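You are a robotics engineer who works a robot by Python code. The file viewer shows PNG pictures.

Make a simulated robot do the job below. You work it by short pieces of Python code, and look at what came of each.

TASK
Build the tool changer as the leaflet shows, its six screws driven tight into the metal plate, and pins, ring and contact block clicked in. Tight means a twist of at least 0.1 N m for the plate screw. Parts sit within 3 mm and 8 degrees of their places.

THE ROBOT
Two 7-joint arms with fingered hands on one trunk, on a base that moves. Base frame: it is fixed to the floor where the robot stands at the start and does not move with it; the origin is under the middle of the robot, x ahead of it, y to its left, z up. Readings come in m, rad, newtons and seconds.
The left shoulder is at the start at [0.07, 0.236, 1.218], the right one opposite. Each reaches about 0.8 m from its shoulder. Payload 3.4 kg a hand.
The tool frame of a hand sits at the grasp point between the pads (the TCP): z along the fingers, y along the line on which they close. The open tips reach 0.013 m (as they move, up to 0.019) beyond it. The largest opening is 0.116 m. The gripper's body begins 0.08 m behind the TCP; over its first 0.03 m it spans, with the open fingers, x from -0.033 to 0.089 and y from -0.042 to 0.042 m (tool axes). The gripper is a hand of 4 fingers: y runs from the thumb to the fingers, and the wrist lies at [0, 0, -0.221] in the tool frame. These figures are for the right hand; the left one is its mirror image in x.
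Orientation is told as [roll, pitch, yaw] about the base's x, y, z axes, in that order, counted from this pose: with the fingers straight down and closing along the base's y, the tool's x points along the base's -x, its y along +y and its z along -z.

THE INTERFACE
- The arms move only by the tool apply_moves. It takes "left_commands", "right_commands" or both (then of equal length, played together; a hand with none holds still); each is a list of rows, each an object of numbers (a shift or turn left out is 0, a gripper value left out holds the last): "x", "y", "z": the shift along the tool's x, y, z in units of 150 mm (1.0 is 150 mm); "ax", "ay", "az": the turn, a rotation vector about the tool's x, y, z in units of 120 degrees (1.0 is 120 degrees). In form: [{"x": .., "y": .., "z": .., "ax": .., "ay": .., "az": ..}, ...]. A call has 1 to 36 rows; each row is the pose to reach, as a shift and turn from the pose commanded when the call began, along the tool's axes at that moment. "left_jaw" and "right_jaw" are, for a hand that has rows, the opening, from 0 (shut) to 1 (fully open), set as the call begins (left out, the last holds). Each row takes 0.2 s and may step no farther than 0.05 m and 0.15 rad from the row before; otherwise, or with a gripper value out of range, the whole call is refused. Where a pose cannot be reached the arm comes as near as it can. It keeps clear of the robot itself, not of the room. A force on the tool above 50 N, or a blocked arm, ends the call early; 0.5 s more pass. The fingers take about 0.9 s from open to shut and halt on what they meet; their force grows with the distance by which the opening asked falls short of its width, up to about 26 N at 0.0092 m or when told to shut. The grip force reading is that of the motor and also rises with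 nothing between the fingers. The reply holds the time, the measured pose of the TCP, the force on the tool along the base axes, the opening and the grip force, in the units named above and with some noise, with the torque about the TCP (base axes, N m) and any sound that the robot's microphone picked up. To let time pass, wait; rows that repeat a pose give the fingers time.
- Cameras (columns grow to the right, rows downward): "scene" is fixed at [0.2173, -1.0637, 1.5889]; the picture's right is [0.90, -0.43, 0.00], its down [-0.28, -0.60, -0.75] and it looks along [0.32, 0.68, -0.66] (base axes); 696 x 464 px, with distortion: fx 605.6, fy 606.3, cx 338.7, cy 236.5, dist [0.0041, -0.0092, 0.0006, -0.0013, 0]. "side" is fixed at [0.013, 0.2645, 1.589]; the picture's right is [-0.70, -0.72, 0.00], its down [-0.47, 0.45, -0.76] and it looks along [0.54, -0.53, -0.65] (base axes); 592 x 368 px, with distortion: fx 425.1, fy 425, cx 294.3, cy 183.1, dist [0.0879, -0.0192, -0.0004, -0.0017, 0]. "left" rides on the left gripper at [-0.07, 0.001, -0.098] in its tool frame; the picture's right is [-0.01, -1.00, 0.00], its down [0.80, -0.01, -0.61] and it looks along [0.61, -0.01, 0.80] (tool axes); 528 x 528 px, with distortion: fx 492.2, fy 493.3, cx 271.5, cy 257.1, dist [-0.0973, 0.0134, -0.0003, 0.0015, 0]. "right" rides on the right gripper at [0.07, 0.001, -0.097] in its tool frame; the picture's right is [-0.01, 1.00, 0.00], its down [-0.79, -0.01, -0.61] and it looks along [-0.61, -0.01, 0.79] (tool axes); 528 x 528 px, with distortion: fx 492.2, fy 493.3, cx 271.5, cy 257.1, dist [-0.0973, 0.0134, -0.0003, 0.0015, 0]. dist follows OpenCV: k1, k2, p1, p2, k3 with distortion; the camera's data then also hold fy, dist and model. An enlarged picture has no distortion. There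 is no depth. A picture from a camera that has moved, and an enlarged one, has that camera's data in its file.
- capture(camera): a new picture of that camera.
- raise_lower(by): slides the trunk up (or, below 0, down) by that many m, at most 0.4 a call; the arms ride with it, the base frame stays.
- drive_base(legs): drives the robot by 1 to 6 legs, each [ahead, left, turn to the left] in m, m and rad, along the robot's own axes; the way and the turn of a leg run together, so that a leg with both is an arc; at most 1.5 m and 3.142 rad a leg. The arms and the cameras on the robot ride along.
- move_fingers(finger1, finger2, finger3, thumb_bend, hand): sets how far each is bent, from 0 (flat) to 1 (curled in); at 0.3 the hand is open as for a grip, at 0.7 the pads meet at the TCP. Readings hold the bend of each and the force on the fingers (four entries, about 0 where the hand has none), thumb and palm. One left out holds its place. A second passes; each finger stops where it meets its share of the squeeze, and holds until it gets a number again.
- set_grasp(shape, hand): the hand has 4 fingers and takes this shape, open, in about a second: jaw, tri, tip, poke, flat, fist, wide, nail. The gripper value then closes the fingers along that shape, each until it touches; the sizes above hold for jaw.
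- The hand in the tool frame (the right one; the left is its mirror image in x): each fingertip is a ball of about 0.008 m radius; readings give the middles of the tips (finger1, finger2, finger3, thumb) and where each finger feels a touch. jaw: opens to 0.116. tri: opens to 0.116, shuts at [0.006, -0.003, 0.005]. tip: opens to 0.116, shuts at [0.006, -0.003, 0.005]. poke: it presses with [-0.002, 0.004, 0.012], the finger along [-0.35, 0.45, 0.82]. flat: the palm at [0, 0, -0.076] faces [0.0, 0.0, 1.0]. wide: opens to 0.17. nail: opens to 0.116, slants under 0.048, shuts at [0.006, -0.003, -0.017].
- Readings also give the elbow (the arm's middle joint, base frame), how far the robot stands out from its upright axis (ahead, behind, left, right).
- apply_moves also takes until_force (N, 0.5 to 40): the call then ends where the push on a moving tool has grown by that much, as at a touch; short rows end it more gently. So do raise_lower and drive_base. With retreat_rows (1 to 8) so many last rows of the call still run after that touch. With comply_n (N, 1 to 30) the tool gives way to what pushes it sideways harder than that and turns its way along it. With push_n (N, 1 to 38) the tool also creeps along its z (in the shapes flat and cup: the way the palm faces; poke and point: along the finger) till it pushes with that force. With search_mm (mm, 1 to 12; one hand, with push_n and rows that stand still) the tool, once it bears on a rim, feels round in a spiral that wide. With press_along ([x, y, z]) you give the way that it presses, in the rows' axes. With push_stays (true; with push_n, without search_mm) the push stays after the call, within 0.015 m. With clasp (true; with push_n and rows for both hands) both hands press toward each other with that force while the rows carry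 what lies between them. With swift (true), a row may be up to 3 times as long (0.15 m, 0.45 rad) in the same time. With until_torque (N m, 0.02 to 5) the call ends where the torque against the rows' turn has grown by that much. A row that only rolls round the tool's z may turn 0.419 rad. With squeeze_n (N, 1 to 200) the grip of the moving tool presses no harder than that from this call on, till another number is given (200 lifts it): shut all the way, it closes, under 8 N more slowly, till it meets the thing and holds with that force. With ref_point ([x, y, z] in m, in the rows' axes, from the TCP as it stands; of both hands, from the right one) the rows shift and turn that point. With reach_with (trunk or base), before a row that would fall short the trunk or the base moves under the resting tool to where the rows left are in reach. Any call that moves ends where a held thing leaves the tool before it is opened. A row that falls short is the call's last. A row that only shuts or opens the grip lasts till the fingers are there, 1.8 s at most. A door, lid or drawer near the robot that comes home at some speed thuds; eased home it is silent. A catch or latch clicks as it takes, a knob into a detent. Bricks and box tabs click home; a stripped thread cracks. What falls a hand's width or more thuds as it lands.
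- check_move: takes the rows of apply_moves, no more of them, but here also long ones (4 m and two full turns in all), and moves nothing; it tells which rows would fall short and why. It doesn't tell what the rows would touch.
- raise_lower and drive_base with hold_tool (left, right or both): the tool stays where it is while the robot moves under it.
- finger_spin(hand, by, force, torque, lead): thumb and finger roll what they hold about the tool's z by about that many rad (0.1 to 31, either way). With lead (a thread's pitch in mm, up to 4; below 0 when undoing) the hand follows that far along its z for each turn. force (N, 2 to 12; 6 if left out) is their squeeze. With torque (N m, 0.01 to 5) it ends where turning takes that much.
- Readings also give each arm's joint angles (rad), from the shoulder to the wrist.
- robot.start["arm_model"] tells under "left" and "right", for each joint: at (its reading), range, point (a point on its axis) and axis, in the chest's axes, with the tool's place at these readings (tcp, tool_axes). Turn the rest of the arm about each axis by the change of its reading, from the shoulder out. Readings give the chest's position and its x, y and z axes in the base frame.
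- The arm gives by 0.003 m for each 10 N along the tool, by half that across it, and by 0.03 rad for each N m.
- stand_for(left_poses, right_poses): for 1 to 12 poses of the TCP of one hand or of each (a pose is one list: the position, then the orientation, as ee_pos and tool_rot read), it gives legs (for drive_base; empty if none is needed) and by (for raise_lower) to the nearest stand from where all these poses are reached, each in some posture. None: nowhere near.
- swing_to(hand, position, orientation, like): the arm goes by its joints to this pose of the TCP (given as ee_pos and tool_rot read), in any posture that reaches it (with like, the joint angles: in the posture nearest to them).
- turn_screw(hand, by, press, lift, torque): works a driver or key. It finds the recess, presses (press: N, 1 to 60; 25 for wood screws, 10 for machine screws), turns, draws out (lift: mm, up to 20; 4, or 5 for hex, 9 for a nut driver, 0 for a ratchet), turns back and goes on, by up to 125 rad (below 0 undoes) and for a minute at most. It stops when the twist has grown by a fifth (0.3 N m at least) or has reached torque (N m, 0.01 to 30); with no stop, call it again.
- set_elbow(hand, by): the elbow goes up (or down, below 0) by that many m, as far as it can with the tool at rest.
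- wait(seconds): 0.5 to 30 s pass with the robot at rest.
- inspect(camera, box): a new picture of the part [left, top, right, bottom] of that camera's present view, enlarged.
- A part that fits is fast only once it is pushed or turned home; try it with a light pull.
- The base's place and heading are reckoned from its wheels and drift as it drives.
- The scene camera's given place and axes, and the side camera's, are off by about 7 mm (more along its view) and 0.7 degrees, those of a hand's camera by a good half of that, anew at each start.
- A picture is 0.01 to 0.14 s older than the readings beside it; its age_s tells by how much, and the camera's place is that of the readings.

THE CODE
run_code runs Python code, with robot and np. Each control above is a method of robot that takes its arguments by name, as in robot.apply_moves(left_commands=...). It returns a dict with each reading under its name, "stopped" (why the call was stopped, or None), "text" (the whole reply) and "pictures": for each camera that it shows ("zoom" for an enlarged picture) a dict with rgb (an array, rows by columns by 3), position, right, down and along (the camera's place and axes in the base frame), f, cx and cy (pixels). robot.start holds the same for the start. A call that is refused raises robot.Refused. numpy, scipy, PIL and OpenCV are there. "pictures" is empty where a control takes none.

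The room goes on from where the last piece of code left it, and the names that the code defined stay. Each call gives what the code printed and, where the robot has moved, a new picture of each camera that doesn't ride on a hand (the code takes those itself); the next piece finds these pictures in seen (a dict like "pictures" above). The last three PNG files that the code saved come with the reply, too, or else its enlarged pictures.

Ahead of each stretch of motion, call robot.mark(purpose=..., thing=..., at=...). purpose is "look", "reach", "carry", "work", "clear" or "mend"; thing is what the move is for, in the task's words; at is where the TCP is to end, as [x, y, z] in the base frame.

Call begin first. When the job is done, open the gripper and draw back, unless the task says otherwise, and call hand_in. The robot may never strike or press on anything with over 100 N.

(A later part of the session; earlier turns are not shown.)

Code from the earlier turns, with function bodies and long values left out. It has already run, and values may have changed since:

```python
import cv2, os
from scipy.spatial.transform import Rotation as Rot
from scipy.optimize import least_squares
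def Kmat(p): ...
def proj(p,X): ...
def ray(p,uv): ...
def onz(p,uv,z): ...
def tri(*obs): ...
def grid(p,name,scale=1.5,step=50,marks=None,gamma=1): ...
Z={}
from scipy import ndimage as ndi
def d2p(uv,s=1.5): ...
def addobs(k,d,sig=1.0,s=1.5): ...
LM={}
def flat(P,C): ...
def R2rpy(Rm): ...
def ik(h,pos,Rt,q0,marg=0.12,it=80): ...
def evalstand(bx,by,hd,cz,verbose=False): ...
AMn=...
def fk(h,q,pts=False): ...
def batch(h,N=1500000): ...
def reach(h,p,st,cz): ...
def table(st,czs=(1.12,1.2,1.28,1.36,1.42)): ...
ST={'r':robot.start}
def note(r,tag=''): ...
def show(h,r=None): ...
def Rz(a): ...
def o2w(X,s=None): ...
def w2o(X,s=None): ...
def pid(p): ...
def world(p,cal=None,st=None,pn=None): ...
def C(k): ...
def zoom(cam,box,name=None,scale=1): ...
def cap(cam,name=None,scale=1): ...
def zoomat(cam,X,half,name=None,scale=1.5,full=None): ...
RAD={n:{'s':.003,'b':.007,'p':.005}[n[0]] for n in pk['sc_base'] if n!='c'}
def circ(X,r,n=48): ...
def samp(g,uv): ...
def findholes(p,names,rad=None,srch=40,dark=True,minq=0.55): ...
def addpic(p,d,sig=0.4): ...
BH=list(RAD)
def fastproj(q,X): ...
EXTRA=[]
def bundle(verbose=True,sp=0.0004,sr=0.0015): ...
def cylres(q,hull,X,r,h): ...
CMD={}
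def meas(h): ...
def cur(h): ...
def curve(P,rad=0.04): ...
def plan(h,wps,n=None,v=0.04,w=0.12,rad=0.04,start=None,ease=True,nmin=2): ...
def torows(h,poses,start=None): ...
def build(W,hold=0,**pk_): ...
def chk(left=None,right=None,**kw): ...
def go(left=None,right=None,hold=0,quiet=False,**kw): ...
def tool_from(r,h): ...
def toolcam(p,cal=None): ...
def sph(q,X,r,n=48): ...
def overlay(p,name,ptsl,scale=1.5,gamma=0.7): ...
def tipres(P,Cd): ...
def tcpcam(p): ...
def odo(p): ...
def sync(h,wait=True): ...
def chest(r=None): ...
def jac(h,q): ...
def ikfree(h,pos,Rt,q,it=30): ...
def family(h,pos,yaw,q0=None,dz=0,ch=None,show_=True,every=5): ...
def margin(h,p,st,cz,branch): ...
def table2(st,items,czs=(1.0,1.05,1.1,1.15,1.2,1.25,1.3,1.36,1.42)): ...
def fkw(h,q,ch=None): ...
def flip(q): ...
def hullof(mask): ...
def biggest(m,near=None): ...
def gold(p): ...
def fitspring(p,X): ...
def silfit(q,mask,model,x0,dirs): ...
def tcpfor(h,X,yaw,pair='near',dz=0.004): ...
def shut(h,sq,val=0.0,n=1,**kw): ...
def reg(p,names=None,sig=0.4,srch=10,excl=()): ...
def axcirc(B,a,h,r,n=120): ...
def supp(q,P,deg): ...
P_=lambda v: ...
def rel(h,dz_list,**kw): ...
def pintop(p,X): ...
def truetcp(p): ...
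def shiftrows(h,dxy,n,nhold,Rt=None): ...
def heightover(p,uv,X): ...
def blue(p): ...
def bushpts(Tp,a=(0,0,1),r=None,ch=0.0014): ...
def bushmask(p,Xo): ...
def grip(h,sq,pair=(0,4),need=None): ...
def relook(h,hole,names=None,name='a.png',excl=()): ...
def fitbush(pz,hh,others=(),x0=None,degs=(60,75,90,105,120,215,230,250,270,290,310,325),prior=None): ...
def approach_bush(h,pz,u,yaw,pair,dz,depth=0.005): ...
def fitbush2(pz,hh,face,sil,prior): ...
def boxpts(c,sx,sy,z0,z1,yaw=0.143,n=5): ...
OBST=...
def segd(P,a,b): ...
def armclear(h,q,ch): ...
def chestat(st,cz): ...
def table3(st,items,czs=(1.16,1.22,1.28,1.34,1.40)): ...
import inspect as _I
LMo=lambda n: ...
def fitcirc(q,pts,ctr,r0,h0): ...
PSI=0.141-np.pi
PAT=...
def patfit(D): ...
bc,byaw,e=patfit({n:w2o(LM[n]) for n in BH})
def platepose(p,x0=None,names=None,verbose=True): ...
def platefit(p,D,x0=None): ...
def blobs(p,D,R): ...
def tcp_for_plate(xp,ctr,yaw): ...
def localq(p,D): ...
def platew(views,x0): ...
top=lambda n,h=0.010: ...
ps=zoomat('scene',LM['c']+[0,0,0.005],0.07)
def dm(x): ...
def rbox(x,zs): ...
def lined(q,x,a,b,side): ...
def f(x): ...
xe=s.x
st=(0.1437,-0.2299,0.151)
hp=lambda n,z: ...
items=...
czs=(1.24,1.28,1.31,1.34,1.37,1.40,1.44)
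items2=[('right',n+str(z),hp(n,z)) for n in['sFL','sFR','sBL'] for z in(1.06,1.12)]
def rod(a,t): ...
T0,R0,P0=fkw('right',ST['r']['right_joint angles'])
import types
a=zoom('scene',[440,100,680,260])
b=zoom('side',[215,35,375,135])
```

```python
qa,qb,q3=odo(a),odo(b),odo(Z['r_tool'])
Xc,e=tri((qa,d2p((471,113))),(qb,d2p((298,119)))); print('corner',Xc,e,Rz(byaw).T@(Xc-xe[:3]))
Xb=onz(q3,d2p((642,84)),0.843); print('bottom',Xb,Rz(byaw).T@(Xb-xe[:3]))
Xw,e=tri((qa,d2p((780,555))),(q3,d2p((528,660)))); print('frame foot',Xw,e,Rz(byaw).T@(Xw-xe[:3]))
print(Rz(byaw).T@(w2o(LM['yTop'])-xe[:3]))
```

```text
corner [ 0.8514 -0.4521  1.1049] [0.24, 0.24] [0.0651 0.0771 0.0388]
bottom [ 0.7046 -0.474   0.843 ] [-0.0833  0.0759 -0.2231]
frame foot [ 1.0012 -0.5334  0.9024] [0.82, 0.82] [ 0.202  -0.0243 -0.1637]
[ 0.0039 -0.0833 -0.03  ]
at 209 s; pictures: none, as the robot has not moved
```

```python
def onx(q,uv,x):
    o,v=ray(q,uv); return o+v*(x-o[0])/v[0]
for k,u,u2,w in[('r_22',(733,385),(535,325),0.0),('r_26',(768,390),(562,327),0.008),('r_23',(800,402),(615,333),0.0264)]:
    q=toolcam(Z[k]); print(k,w,[np.round(onx(q,d2p(u),x),4) for x in(0.028,0.030)],np.round(onx(q,d2p(u2),0.019),4))
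T,Rt=CMD['right']
ph=zoomat('side',o2w(T+[0,0,0.05]),0.085); qh=odo(ph)
pts=[T+Rt@np.array([x,y,z]) for x in(-0.029,) for y in(-0.06,-0.05,-0.04,-0.03,0.03,0.04,0.05,0.06) for z in(0.005,-0.035,-0.076)]
grid(ph,'a.png',gamma=0.6,marks=proj(qh,pts))
pl=cap('left'); ql=odo(pl); uv=proj(ql,T+[0,0,0.03])[0]; print(uv)
grid(pl,'b.png',gamma=0.7)
```

```text
r_22 0.0 [array([ 0.028 ,  0.0369, -0.0356]), array([ 0.03  ,  0.0355, -0.0382])] [ 0.019   0.0184 -0.0087]
r_26 0.008 [array([ 0.028 ,  0.0407, -0.0366]), array([ 0.03  ,  0.0391, -0.0392])] [ 0.019   0.0224 -0.0093]
r_23 0.0264 [array([ 0.028 ,  0.0436, -0.0389]), array([ 0.03  ,  0.0419, -0.0414])] [ 0.019   0.0301 -0.011 ]
[411.668  560.4575]
at 209 s; pictures: a.png, b.png
```

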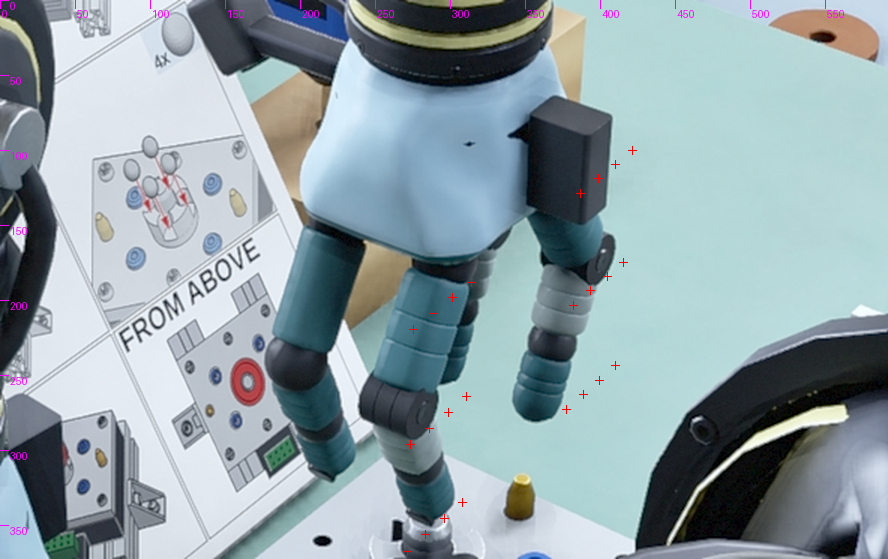

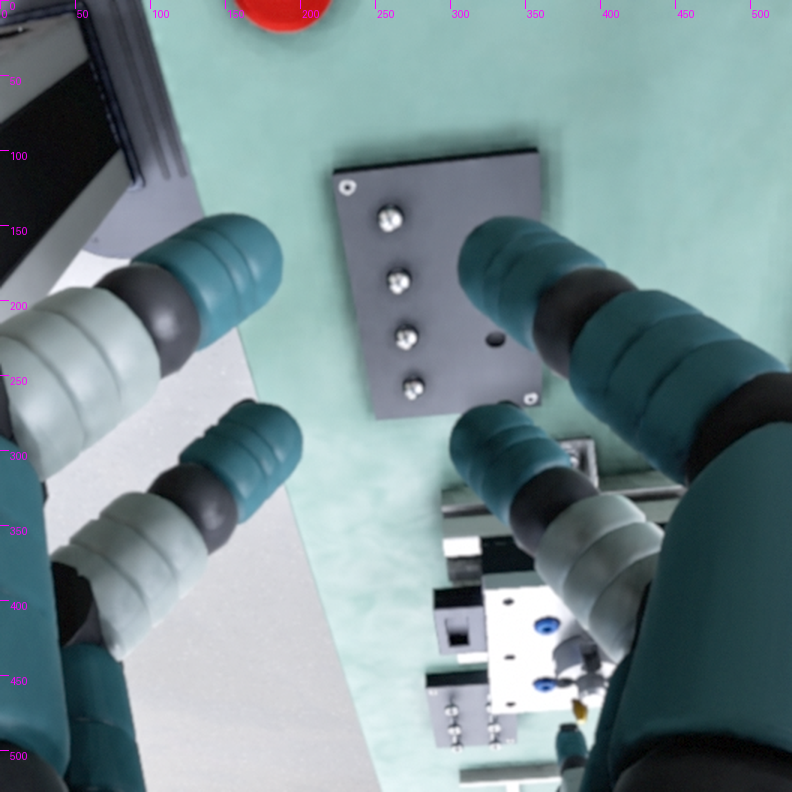

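```python
eT=xe[:3].copy(); eyaw=xe[5]
robot.mark(purpose='reach',thing='electric screwdriver',at=[float(eT[0]),float(eT[1]),float(eT[2]-0.076)])
r=note(robot.raise_lower(by=0.09)); CMD['right']=None; CMD['left']=None; show('right'); print(r['chest position'],r['left_ee_pos'])
r=note(robot.set_grasp(shape='jaw',hand='right')); show('right')
PSI=eyaw-np.pi
He=eT+[0,0,0.024]
W=[([0.66,-0.49,1.10],[0,0,PSI]),([0.74,eT[1]-0.007,1.105],None),([eT[0],eT[1],1.105],None),(He,None)]
c=chk(right=W,rad=0.03)
PS=build({'right':W},0,rad=0.03)['right']
for P_i,R_i in PS:
    cam=P_i+R_i@np.array([0.08,0,-0.085]); fin=[P_i+R_i@np.array([x,y,0.013]) for x in(-0.03,0.03) for y in(-0.074,0.074)]
    print(np.round(P_i,3),round(np.linalg.norm(OBST['leaf']-cam,axis=1).min(),3),round(min(np.linalg.norm(OBST['leaf']-f_,axis=1).min() for f_ in fin),3))
```

```text
right t 211.0 stop None pos [ 0.5577 -0.3432  1.0809] rot [-0.001 -0.007 -2.984] F [-0.9, 0.7, 0.5] T [-0.02, -0.01, 0.01] w 0.0438 gf 0.0 ff [0.0, 0.0, 0.0, 0.0, 0.1, 0.1]
    stops so far: 1, the hardest at 64 N
[0.1464, -0.2273, 1.3669] [0.4429, -0.0394, 1.1504]
right t 211.9 stop None pos [ 0.5573 -0.3436  1.081 ] rot [-0.001 -0.007 -2.984] F [0.6, -0.1, -0.8] T [-0.01, 0.0, 0.0] w 0.1146 gf 0.3 ff [0.0, 0.1, 0.1, 0.1, 0.0, 0.0]
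    stops so far: 1, the hardest at 64 N
11 rows: every row is in reach
right fingertips at the last pose, as now bent (base frame): [[0.827, -0.598, 1.084], [0.79, -0.604, 1.084], [0.771, -0.475, 1.084], [0.808, -0.469, 1.084]]
[ 0.565 -0.354  1.082] 0.197 0.195
[ 0.581 -0.377  1.085] 0.187 0.185
[ 0.602 -0.407  1.089] 0.175 0.173
[ 0.623 -0.437  1.093] 0.162 0.161
[ 0.644 -0.468  1.097] 0.149 0.148
[ 0.669 -0.495  1.1  ] 0.135 0.131
[ 0.699 -0.517  1.102] 0.124 0.108
[ 0.731 -0.536  1.104] 0.121 0.084
[ 0.767 -0.541  1.105] 0.118 0.053
[ 0.795 -0.538  1.102] 0.115 0.028
[ 0.798 -0.538  1.09 ] 0.108 0.02
at 212 s; pictures: scene, side
```

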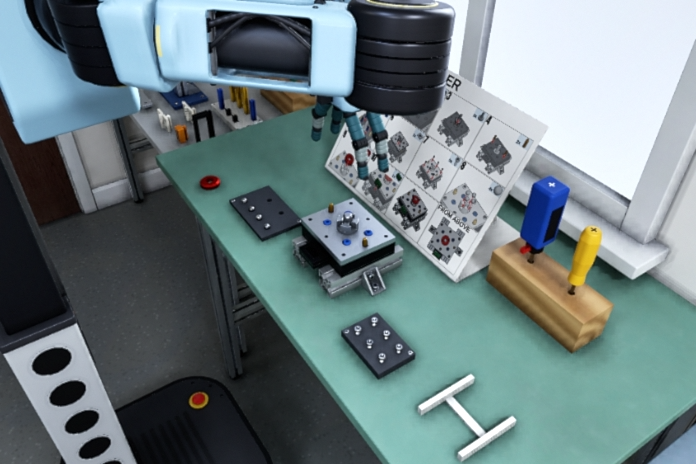

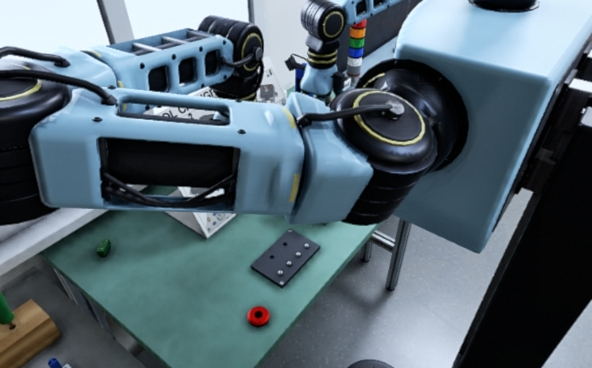

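```python
Z['sc_pl']=zoomat('scene',LM['c']+[0,0,0.01],0.062); grid(Z['sc_pl'],'b.png')
Z['sc_tr']=zoomat('scene',(LM['hFM']+LM['hBM'])/2-[0,0,0.005],0.04); grid(Z['sc_tr'],'c.png',gamma=0.7)
Z['l_22']=cap('left')
r=go(right=W,rad=0.03,right_jaw=0.5,squeeze_n=200); Tc=CMD['right']
p=sync('right'); Z['r_29']=p
overlay(p,'a.png',[proj(odo(p),P) for P in rbox(xe,[0.002,0.03,xe[8]])]+[proj(odo(p),xe[:3])]); print(ST['r']['right_fingertips'])
```

```text
right t 214.6 stop None pos [ 0.7974 -0.536   1.088 ] rot [-0.001 -0.005 -2.991] F [0.4, 0.2, 0.7] T [0.0, -0.02, 0.01] w 0.0579 gf 0.0 ff [0.0, 0.0, 0.0, 0.0, 0.0, 0.0]
    right joints allow a turn about the tool's z of: [1.396, -4.538] | stops so far: 1, the hardest at 64 N
    err mm [-0.3  1.5 -2.1] mrad [0.3 5.1 7.5] q [1.538, 0.703, -1.749, 0.768, 1.696, -1.417, 1.627] elb [0.4951, -0.5717, 1.3551] chest z 1.3667
right TCPcam [ 0.7973 -0.5365  1.0881] [-0.0007 -0.0039 -2.9897] reading [ 0.7972 -0.5376  1.0885] F [0.4, 0.7, -0.5]
[[0.0183, 0.0375, 0.0042], [-0.0189, 0.037, 0.0053], [-0.0192, -0.0372, 0.0034], [0.0177, -0.0368, 0.0049]]
at 215 s; pictures: scene, side, b.png, c.png, a.png
```

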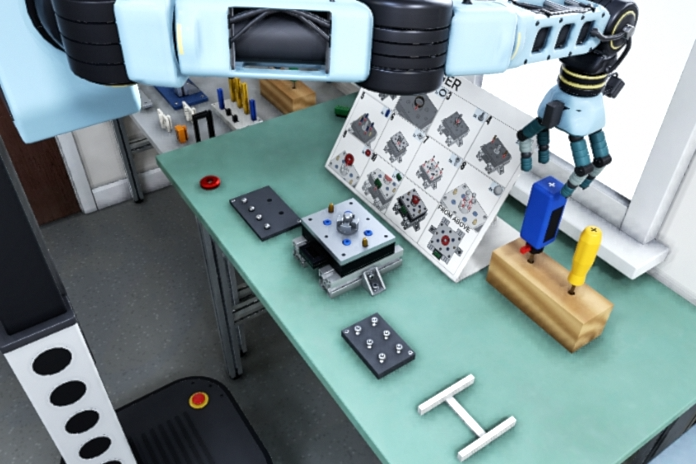

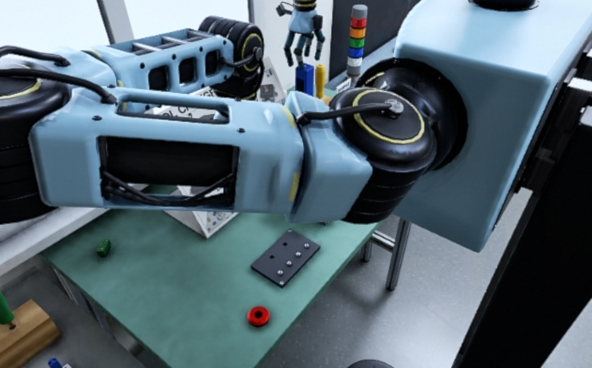

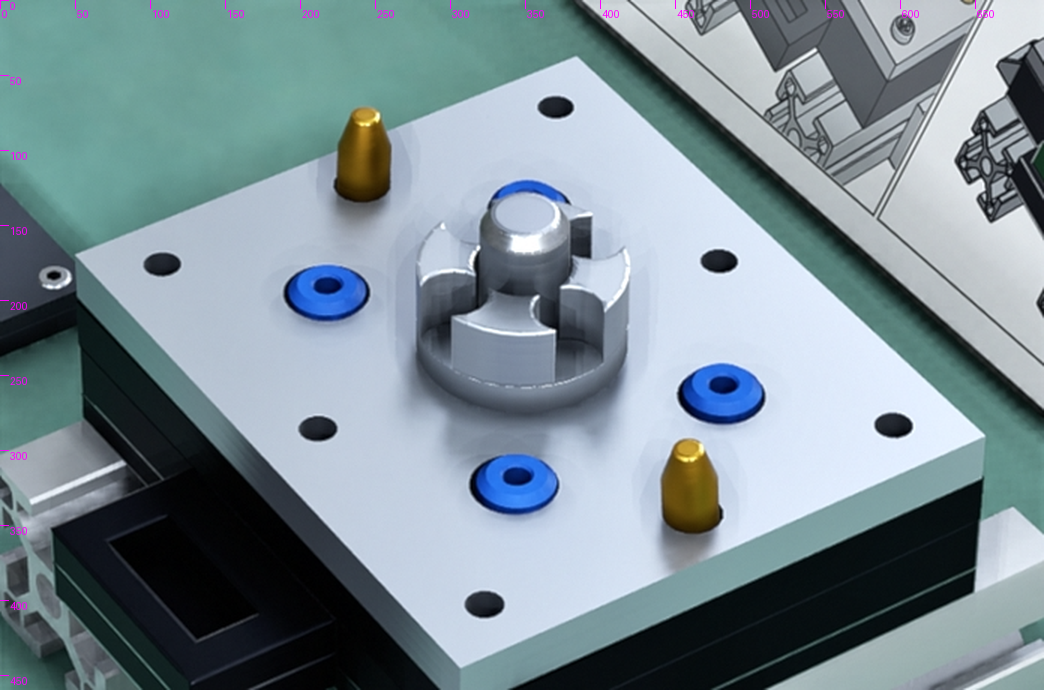

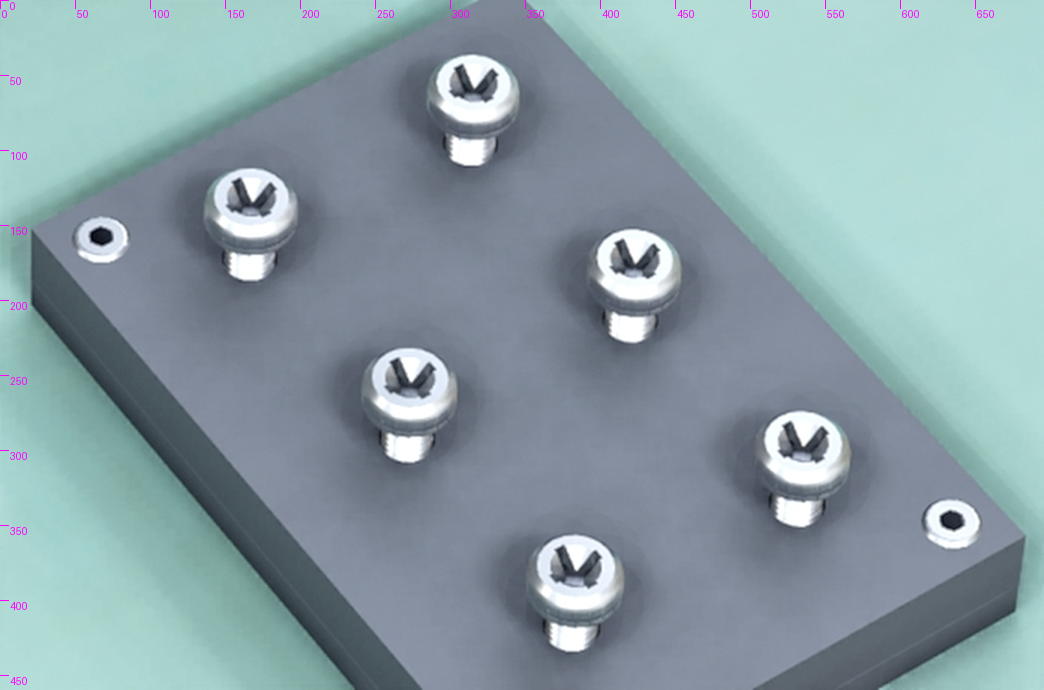

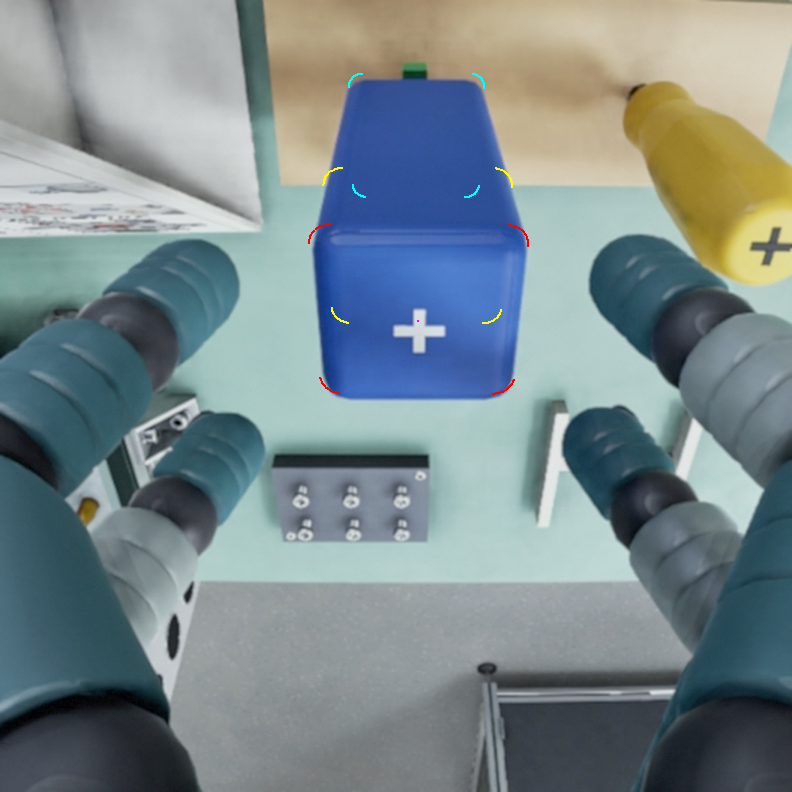

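```python
addobs('r_29',{'eTop':(419,331),'yTop':(772,246)},0.5)
addobs('r_29',{'hBL':(301,501),'hBM':(351,501),'hBR':(402,501),'hFL':(306,535),'hFM':(353,535),'hFR':(402,535),'tFL':(291,536),'tBR':(420,476)},0.8)
addobs('sc_tr',{'hBL':(473,82),'hFL':(251,196),'hBM':(634,257),'hFM':(410,377),'hBR':(803,440),'hFR':(576,563),'tFL':(101,236),'tBR':(952,521)},0.7)
addobs('sc_e1',{'eTop':(592,97),'yTop':(858,383)},0.7)
addobs('sc_pl',{'PBL':(555,106),'PBM':(719,261),'PBR':(893,425),'PFL':(162,264),'PFM':(318,428),'PFR':(484,604)},0.5)
addobs('r_28',{'PBL':(170,29),'PBM':(412,30.5),'PBR':(652,39),'PFM':(404,348.5)},0.5)
PH=['PFL','PFM','PFR','PBL','PBM','PBR']
for n in PH: LM[n]=top('s'+n[1:]); RAD[n]=0.003
d=findholes(Z['l_22'],['PFL','PFM','PFR'],srch=6); print(d); addpic(Z['l_22'],d,0.6)
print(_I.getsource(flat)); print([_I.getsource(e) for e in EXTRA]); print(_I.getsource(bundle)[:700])
```

```text
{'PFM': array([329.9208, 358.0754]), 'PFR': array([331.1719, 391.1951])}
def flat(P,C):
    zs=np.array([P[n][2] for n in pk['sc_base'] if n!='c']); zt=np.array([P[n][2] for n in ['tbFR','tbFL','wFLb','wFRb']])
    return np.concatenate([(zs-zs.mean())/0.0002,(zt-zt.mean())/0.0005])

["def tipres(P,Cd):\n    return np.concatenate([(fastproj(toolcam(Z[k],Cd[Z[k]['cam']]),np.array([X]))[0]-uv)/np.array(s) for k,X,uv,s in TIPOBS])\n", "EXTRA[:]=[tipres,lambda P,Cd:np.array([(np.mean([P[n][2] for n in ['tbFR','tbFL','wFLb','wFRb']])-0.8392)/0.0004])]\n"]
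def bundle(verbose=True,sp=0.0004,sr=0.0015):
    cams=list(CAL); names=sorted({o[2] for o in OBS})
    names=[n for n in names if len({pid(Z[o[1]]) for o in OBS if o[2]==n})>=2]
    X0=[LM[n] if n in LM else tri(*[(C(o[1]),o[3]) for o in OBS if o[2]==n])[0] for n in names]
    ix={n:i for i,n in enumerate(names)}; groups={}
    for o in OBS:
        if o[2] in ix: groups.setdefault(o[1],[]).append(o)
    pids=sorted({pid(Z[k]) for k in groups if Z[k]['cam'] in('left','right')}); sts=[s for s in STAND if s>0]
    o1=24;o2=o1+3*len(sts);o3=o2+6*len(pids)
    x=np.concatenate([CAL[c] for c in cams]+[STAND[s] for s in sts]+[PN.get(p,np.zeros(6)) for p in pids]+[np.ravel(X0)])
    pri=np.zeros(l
at 215 s; pictures: none, as the robot has not moved
```

```python
def plateres(P,Cd):
    if not all(n in P for n in PH if n!='PFL'): return np.zeros(0)
    nn=[n for n in PH if n in P]
    A=np.array([PAT['s'+n[1:]] for n in nn])/1000; B=np.array([P[n] for n in nn]); A=A-A.mean(0); Bc=B[:,:2]-B[:,:2].mean(0)
    th=np.arctan2((A[:,0]*Bc[:,1]-A[:,1]*Bc[:,0]).sum(),(A*Bc).sum())
    return np.r_[((A@Rz(th)[:2,:2].T-Bc)/0.0001).ravel(),(B[:,2]-B[:,2].mean())/0.0001]
addobs('sc_pl',{},1)
# a second sight of the front-left hole (taken just after the plate was let go)
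Z['sc_pl2']=ps; addobs('sc_pl2',{'PFL':(202,254),'PFM':(340,400),'PFR':(489,556),'PBM':(697,251),'PBR':(852,397)},0.6)
Z['l_23']=Z['l_22']; addpic(Z['l_22'],{'PFL':proj(C(Z['l_22']),top('sFL'))[0]},5.0)
EXTRA.append(plateres)
bundle(True,sp=0.0007)
print({n:np.round(Rz(byaw).T@(w2o(LM[n])-bc)*1000,1).tolist() for n in PH})
print({n:np.round(w2o(LM[n]),4).tolist() for n in ['hFL','hFM','hFR','hBL','hBM','hBR','eTop','eHole']})
T,Rt=truetcp(p); CMD['right']=(T,Rt); print(T,R2rpy(Rt),'top in tool',Rt.T@(w2o(LM['eTop'])-T))
```

```text
scene [-3.688  -4.6386 -5.4528 -7.253   4.8462  4.2381] sd [1.3 0.9 0.9 0.8 1.2 1.1]
side [-1.3807 -1.9876 -4.344  -4.7382  1.7359 -1.2579] sd [1.3 1.2 1.1 1.1 1.3 1.1]
left [ 5.2304 -2.8442 -1.1395  3.4019 -6.8502 -1.0643] sd [0.2 0.3 0.4 0.9 0.9 0.9]
right [-1.4253 -4.0852 -9.6267  1.9245 -0.3466  1.4314] sd [0.2 0.3 0.4 0.7 0.8 0.8]
stand {1: array([ 0.0064, -0.0048,  0.0004]), 2: array([ 0.0063, -0.0073, -0.0034]), 3: array([ 0.0062, -0.0036,  0.0034])} centre(odom) [ 0.5585 -0.3414  0.9077]
pose noise rms [0.4224 0.4277 0.3647 0.51   0.5418 0.4901]
bad []
{'PFL': [-43.1, 54.0, 10.7], 'PFM': [-43.7, 0.0, 10.7], 'PFR': [-44.2, -54.0, 10.7], 'PBL': [42.9, 53.2, 10.7], 'PBM': [42.4, -0.9, 10.7], 'PBR': [41.8, -54.9, 10.7]}
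{'hFL': [0.4954, -0.51, 0.8647], 'hFM': [0.5, -0.5417, 0.8645], 'hFR': [0.5044, -0.5734, 0.8648], 'hBL': [0.5272, -0.5054, 0.8645], 'hBM': [0.5317, -0.5371, 0.8645], 'hBR': [0.5362, -0.5688, 0.8645], 'eTop': [0.7965, -0.5378, 1.0665], 'eHole': [0.7983, -0.5379, 0.9101]}
[ 0.7981 -0.5362  1.088 ] [-0.0014 -0.0041 -2.9901] top in tool [-0.0017  0.0014  0.0215]
at 215 s; pictures: none, as the robot has not moved
```

```python
EXTRA.append(lambda P,Cd: np.array([(np.mean([P[n][2] for n in PH if n in P])-np.mean([P[n][2] for n in BH])-0.0101)/0.00015]))
bundle(False,sp=0.0007); T,Rt=truetcp(p); CMD['right']=(T,Rt)
eT=w2o(LM['eTop']); eH=w2o(LM['eHole']); ax=(eT-eH)/np.linalg.norm(eT-eH); print(eT,ax,T)
G1=eT-ax*0.052
r=go(right=[(eT+[0,0,0.005],[0,0,PSI]),(G1,None)],v=0.02,rad=0.005); Tc=CMD['right']
p=sync('right'); Z['r_30']=p
xe2=xe.copy(); xe2[:3]=eT; xe2[3]=-ax[1]; xe2[4]=ax[0]
overlay(p,'a.png',[proj(odo(p),P) for P in rbox(xe2,[0.03,0.057,0.08,xe[8]])])
pe=zoomat('scene',LM['eTop']-[0,0,0.04],0.085); grid(pe,'b.png',gamma=0.7)
pe2=zoomat('side',LM['eTop']-[0,0,0.02],0.085); grid(pe2,'c.png',gamma=0.7)
```

```text
[ 0.7964 -0.5379  1.0664] [-0.0116  0.0004  0.9999] [ 0.798  -0.5363  1.088 ]
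right t 217.5 stop None pos [ 0.7994 -0.539   1.0147] rot [ 0.     0.008 -3.008] F [0.4, -0.5, 0.3] T [-0.02, -0.01, 0.02] w 0.0579 gf 0.0 ff [0.0, 0.1, 0.0, 0.0, 0.0, 0.0]
    right joints allow a turn about the tool's z of: [1.396, -4.538] | stops so far: 1, the hardest at 64 N
    err mm [ 2.4 -1.1  0.3] mrad [ 1.1 -7.9 -9.5] q [1.377, 0.628, -1.712, 0.625, 1.689, -1.285, 1.578] elb [0.5012, -0.5511, 1.3201] chest z 1.3667
right TCPcam [ 0.7976 -0.5384  1.0156] [-0.0027  0.0059 -3.0051] reading [ 0.7994 -0.539   1.0147] F [1.3, -0.7, -0.4]
at 218 s; pictures: scene, side, a.png, b.png, c.png
```

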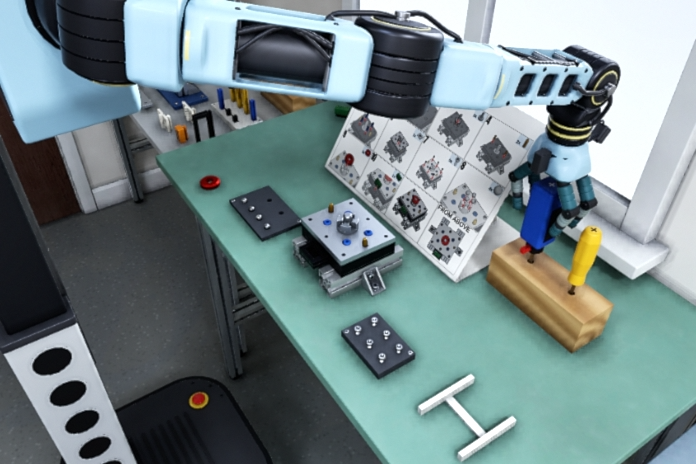

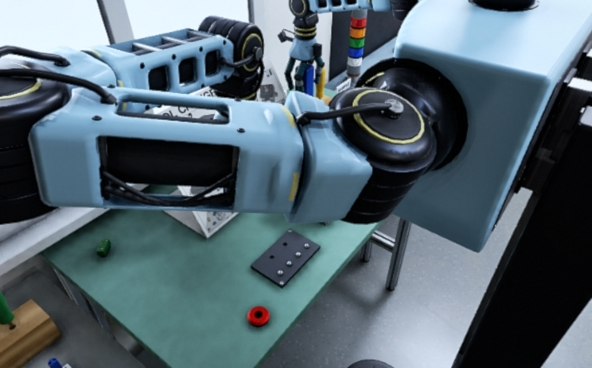

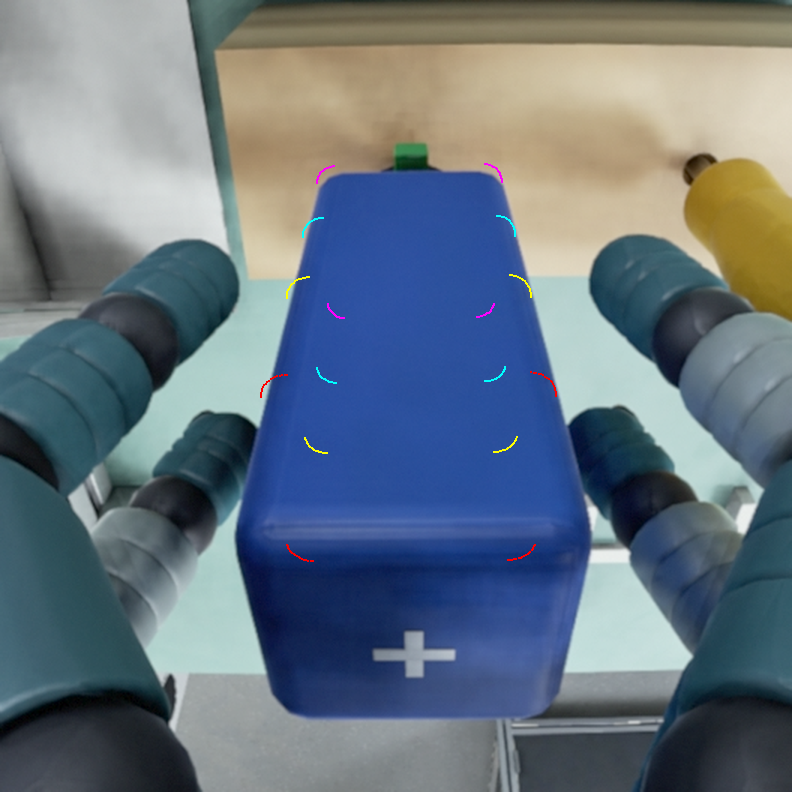

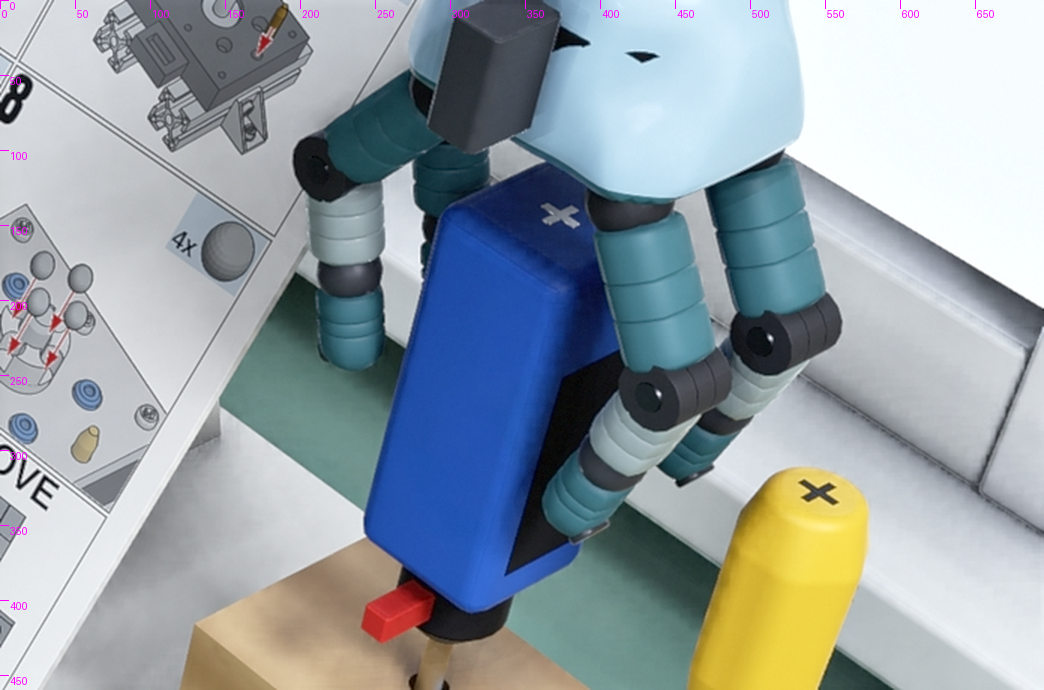

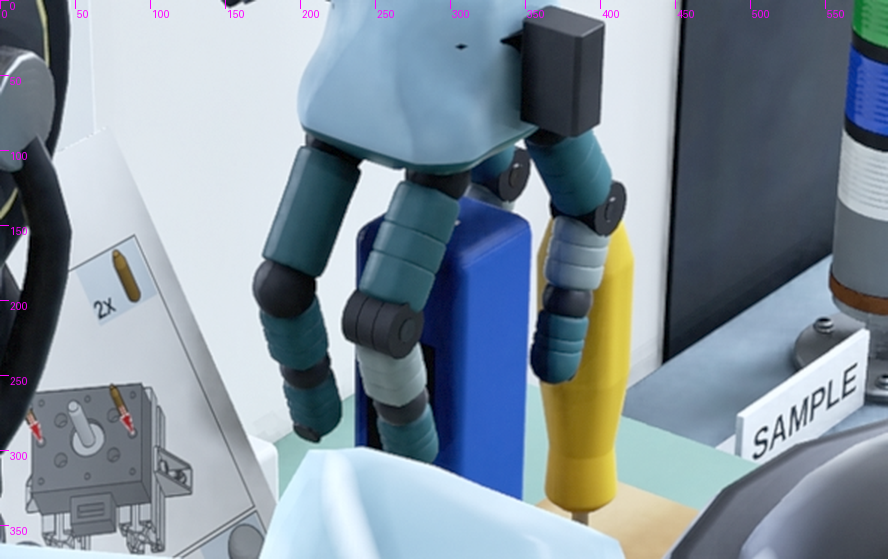

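```python
def dbody(x,dim):
    """points of the rounded body in the tool frame; x: top centre (3), rotvec (3); the body runs along +z"""
    a,b,L,r=dim; t=np.linspace(0,2*np.pi,48,endpoint=False)+0.001; P=[]
    for ph in np.linspace(0,np.pi/2,7):
        ring=np.c_[np.sign(np.cos(t))*(a/2-r)+r*np.cos(ph)*np.cos(t),np.sign(np.sin(t))*(b/2-r)+r*np.cos(ph)*np.sin(t)]
        P+=[np.c_[ring,np.full(48,r-r*np.sin(ph))],np.c_[ring,np.full(48,L-r+r*np.sin(ph))]]
    return np.concatenate(P)@Rot.from_rotvec(x[3:6]).as_matrix().T+x[:3]
def undist(p,uv):
    return cv2.undistortPoints(np.array(uv,float).reshape(-1,1,2),Kmat(p),np.array(p.get('dist',np.zeros(5)),float),P=Kmat(p)).reshape(-1,2)
def drvmask(p):
    a=p['rgb'].astype(float); m=(a[...,2]>1.5*a[...,1]+2)&(a[...,2]>1.7*a[...,0]); m=biggest(ndi.binary_opening(m,iterations=2)); return ndi.binary_fill_holes(m)
def drvfit(p,x0,dim,plus=None,free=False,dirs=None):
    q=toolcam(p); m=drvmask(p); q0=dict(q); q0['dist']=np.zeros(5)
    ys,xs=np.nonzero(m^ndi.binary_erosion(m)); hull=undist(q,np.c_[xs,ys])
    t=np.radians(dirs if dirs is not None else np.arange(0,360,6)); D=np.c_[np.cos(t),np.sin(t)]; hs=(hull@D.T).max(0)+0.5
    def f(x):
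        dd=x[6:10] if free else dim; out=list((proj(q0,dbody(x,dd))@D.T).max(0)-hs)
        if plus is not None: out+=list(3*(proj(q,x[:3])[0]-d2p(plus)))
        if free: out+=list((x[6:10]-dim)/[0.001,0.0005,0.001,0.001])
        return np.array(out)
    s=least_squares(f,np.r_[x0[:6],dim] if free else x0[:6],x_scale=1e-3,loss='soft_l1'); x=s.x; ax=Rot.from_rotvec(x[3:6]).apply([0,0,1])
    print('top',np.round(x[:3]*1000,1),'mrad',np.round(x[3:6]*1000,1),np.round(x[6:]*1000,1),'at tips',np.round((x[:3]+ax*(0.005-x[2]))*1000,1),'res',np.abs(s.fun).max().round(1))
    overlay(p,'a.png',[proj(q,dbody(x,x[6:10] if free else dim))[::5],np.c_[xs,ys][::4]]); return x
DIM=np.array([0.040,0.041,0.107,0.0042])
xd=drvfit(p,np.array([0,0,-0.051,0,0,0]),DIM,(414,654),True)
xd29=drvfit(Z['r_29'],np.array([0,0,0.02,0,0,0]),DIM,(419,331),True)
xd=drvfit(p,np.array([0,0,-0.051,0,0,0]),DIM,(414,654),True)
```

```text
top [ 27.5   4.9 -69.4] mrad [  56.7 -116.5  -39.5] [ 21.   37.6 108.5   5.5] at tips [18.8  0.9  4.4] res 132.1
top [-1.1  1.4 20.5] mrad [ 2.1 14.8 13.5] [ 40.3  40.9 107.    5.6] at tips [-1.3  1.4  5. ] res 1.6
top [ 27.5   4.9 -69.4] mrad [  56.7 -116.5  -39.5] [ 21.   37.6 108.5   5.5] at tips [18.8  0.9  4.4] res 132.1
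at 218 s; pictures: a.png
```

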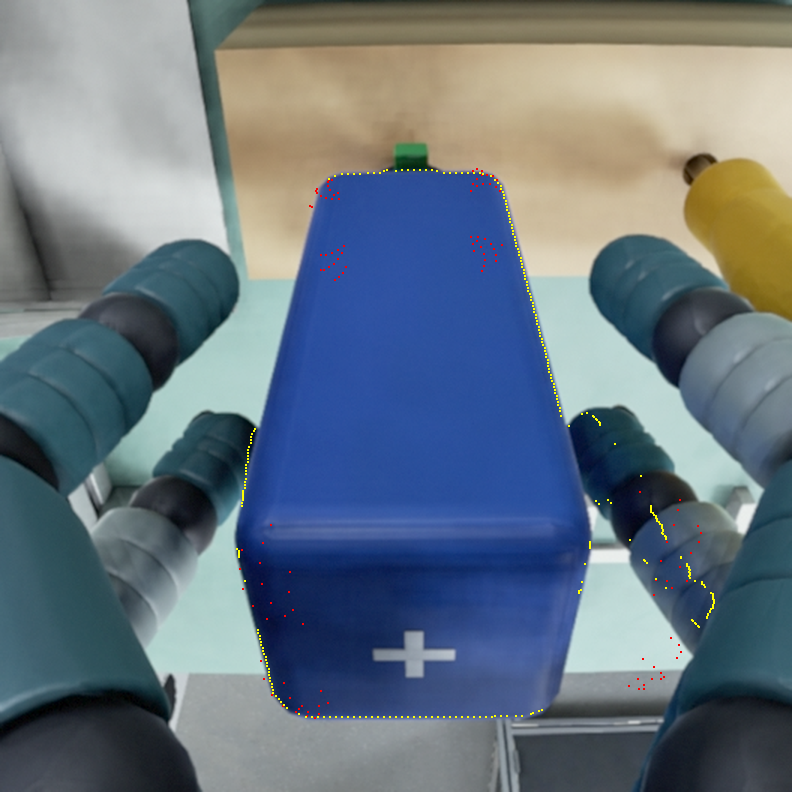

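```python
def drvfit(p,x0,dim,plus=None,free=False,wins=(10,4,2.5)):
    q=toolcam(p); q0=dict(q); q0['dist']=np.zeros(5); a=p['rgb'].astype(np.float32)+4
    g=cv2.GaussianBlur(np.log(a[...,2]/(a[...,1]*0.6+a[...,0]*0.4)),(0,0),0.7); x=np.r_[x0[:6],dim]; Hh,Wd=g.shape
    for win in wins:
        P=dbody(x,x[6:]); U=proj(q0,P); ix=cv2.convexHull(U.astype(np.float32),returnPoints=False).ravel(); c=U[ix].mean(0); S=[]
        for i,j in zip(ix,np.roll(ix,-1)):
            L=np.linalg.norm(U[j]-U[i]); n=np.array([U[j,1]-U[i,1],U[i,0]-U[j,0]])/L; n*=np.sign(n@(U[i]-c))
            for s_ in np.arange(0.5,max(1,int(L/4))): S.append((P[i]+(P[j]-P[i])*s_/max(1,int(L/4)),n))
        X=np.array([s_[0] for s_ in S]); N=np.array([s_[1] for s_ in S]); V=proj(q,X); ts=np.arange(-win,win+.01,0.25)
        ok=(V>win+2).all(1)&(V<[Wd-win-3,Hh-win-3]).all(1); V=V[ok];N=N[ok]
        pr=np.array([samp(g,V+t*N) for t in ts]).T; dg=-np.gradient(pr,axis=1)*4; j=dg.argmax(1); ok=(dg.max(1)>0.1)&(j>0)&(j<len(ts)-1)
        E=(V+ts[j][:,None]*N)[ok]; N=N[ok]; E0=undist(q,E)
        def f(y):
            out=list((proj(q0,dbody(y,y[6:]))@N.T).max(0)-(E0*N).sum(1))
            if plus is not None: out+=list(4*(proj(q,y[:3])[0]-d2p(plus)))
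            return np.array(out+list((y[6:]-dim)/(np.array([0.001,0.0005,0.001,0.001])*(1 if free else 0.01))))
        s=least_squares(f,x,x_scale=1e-3,loss='soft_l1',f_scale=0.7); x=s.x
    ax=Rot.from_rotvec(x[3:6]).apply([0,0,1])
    print('top',np.round(x[:3]*1000,1),'mrad',np.round(x[3:6]*1000,1),np.round(x[6:]*1000,1),'at tips',np.round((x[:3]+ax*(0.005-x[2]))*1000,1),'res',np.percentile(np.abs(s.fun),80).round(2),len(E))
    overlay(p,'a.png',[E]); return x
DIM=np.array([0.040,0.041,0.107,0.005])
xd29=drvfit(Z['r_29'],np.array([-0.001,0.001,0.0205,0,0.01,0.01]),DIM,(419,331),True)
xd=drvfit(p,np.array([-0.001,0,-0.051,0,0,0]),DIM,(414,654),True)
```

```text
top [-1.9  1.4 21.7] mrad [ 1.1 19.7 16.7] [ 41.   41.1 106.6   5.9] at tips [-2.2  1.4  5. ] res 0.43 182
top [ -0.9  -0.2 -51.3] mrad [-2.5  4.7 -6.9] [ 40.7  40.9 106.9   6.2] at tips [-0.6 -0.1  5. ] res 0.52 261
at 218 s; pictures: a.png
```

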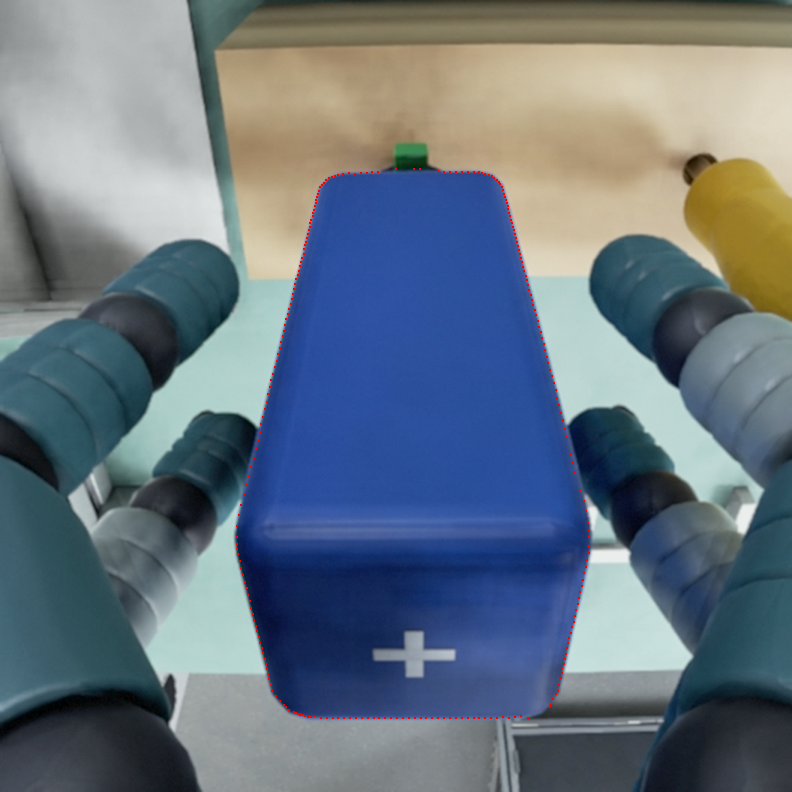

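```python
DIM=np.array([0.0408,0.041,0.1068,0.006])
T,Rt=CMD['right']
G=T+Rt@np.array([-0.0006,0,0.027])
r=go(right=[(G,None)],v=0.003,ease=False,until_force=2.5)
p=sync('right'); show('right'); xd=drvfit(p,np.array([-0.0005,0,-0.0513-(T[2]-CMD['right'][0][2]),0,0,0]),DIM)
pe=zoomat('scene',LM['eTop']-[0,0,0.05],0.085); grid(pe,'b.png',gamma=0.7)
```

```text
right t 220.4 stop None pos [ 0.7995 -0.5375  0.9902] rot [ 0.     0.008 -3.008] F [0.3, 0.2, 2.2] T [0.02, 0.09, -0.02] w 0.0579 gf 0.0 ff [0.3, 0.8, 0.7, 0.0, 0.1, 0.0]
    right joints allow a turn about the tool's z of: [1.396, -4.538] | stops so far: 1, the hardest at 64 N
    err mm [2.3 0.9 1.6] mrad [-2.4 -2.5 -3. ] q [1.319, 0.559, -1.691, 0.497, 1.696, -1.253, 1.518] elb [0.5011, -0.5378, 1.3034] chest z 1.3668
right TCPcam [ 0.7997 -0.537   0.9906] [-0.0027  0.0037 -3.0045] reading [ 0.7992 -0.5372  0.9899] F [1.0, 0.1, 2.9]
right t 220.9 stop None pos [ 0.7992 -0.5372  0.9899] rot [-0.002  0.006 -3.007] F [1.0, 0.1, 2.9] T [-0.01, 0.05, 0.02] w 0.0579 gf 0.0 ff [0.6, 1.2, 0.9, 0.0, 0.1, 0.1]
    stops so far: 1, the hardest at 64 N
top [ -0.6   0.1 -75.1] mrad [-2.2  0.9  0.6] [ 40.8  41.  106.8   6. ] at tips [-0.6  0.3  5. ] res 0.52 224
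at 221 s; pictures: scene, side, a.png, b.png
```

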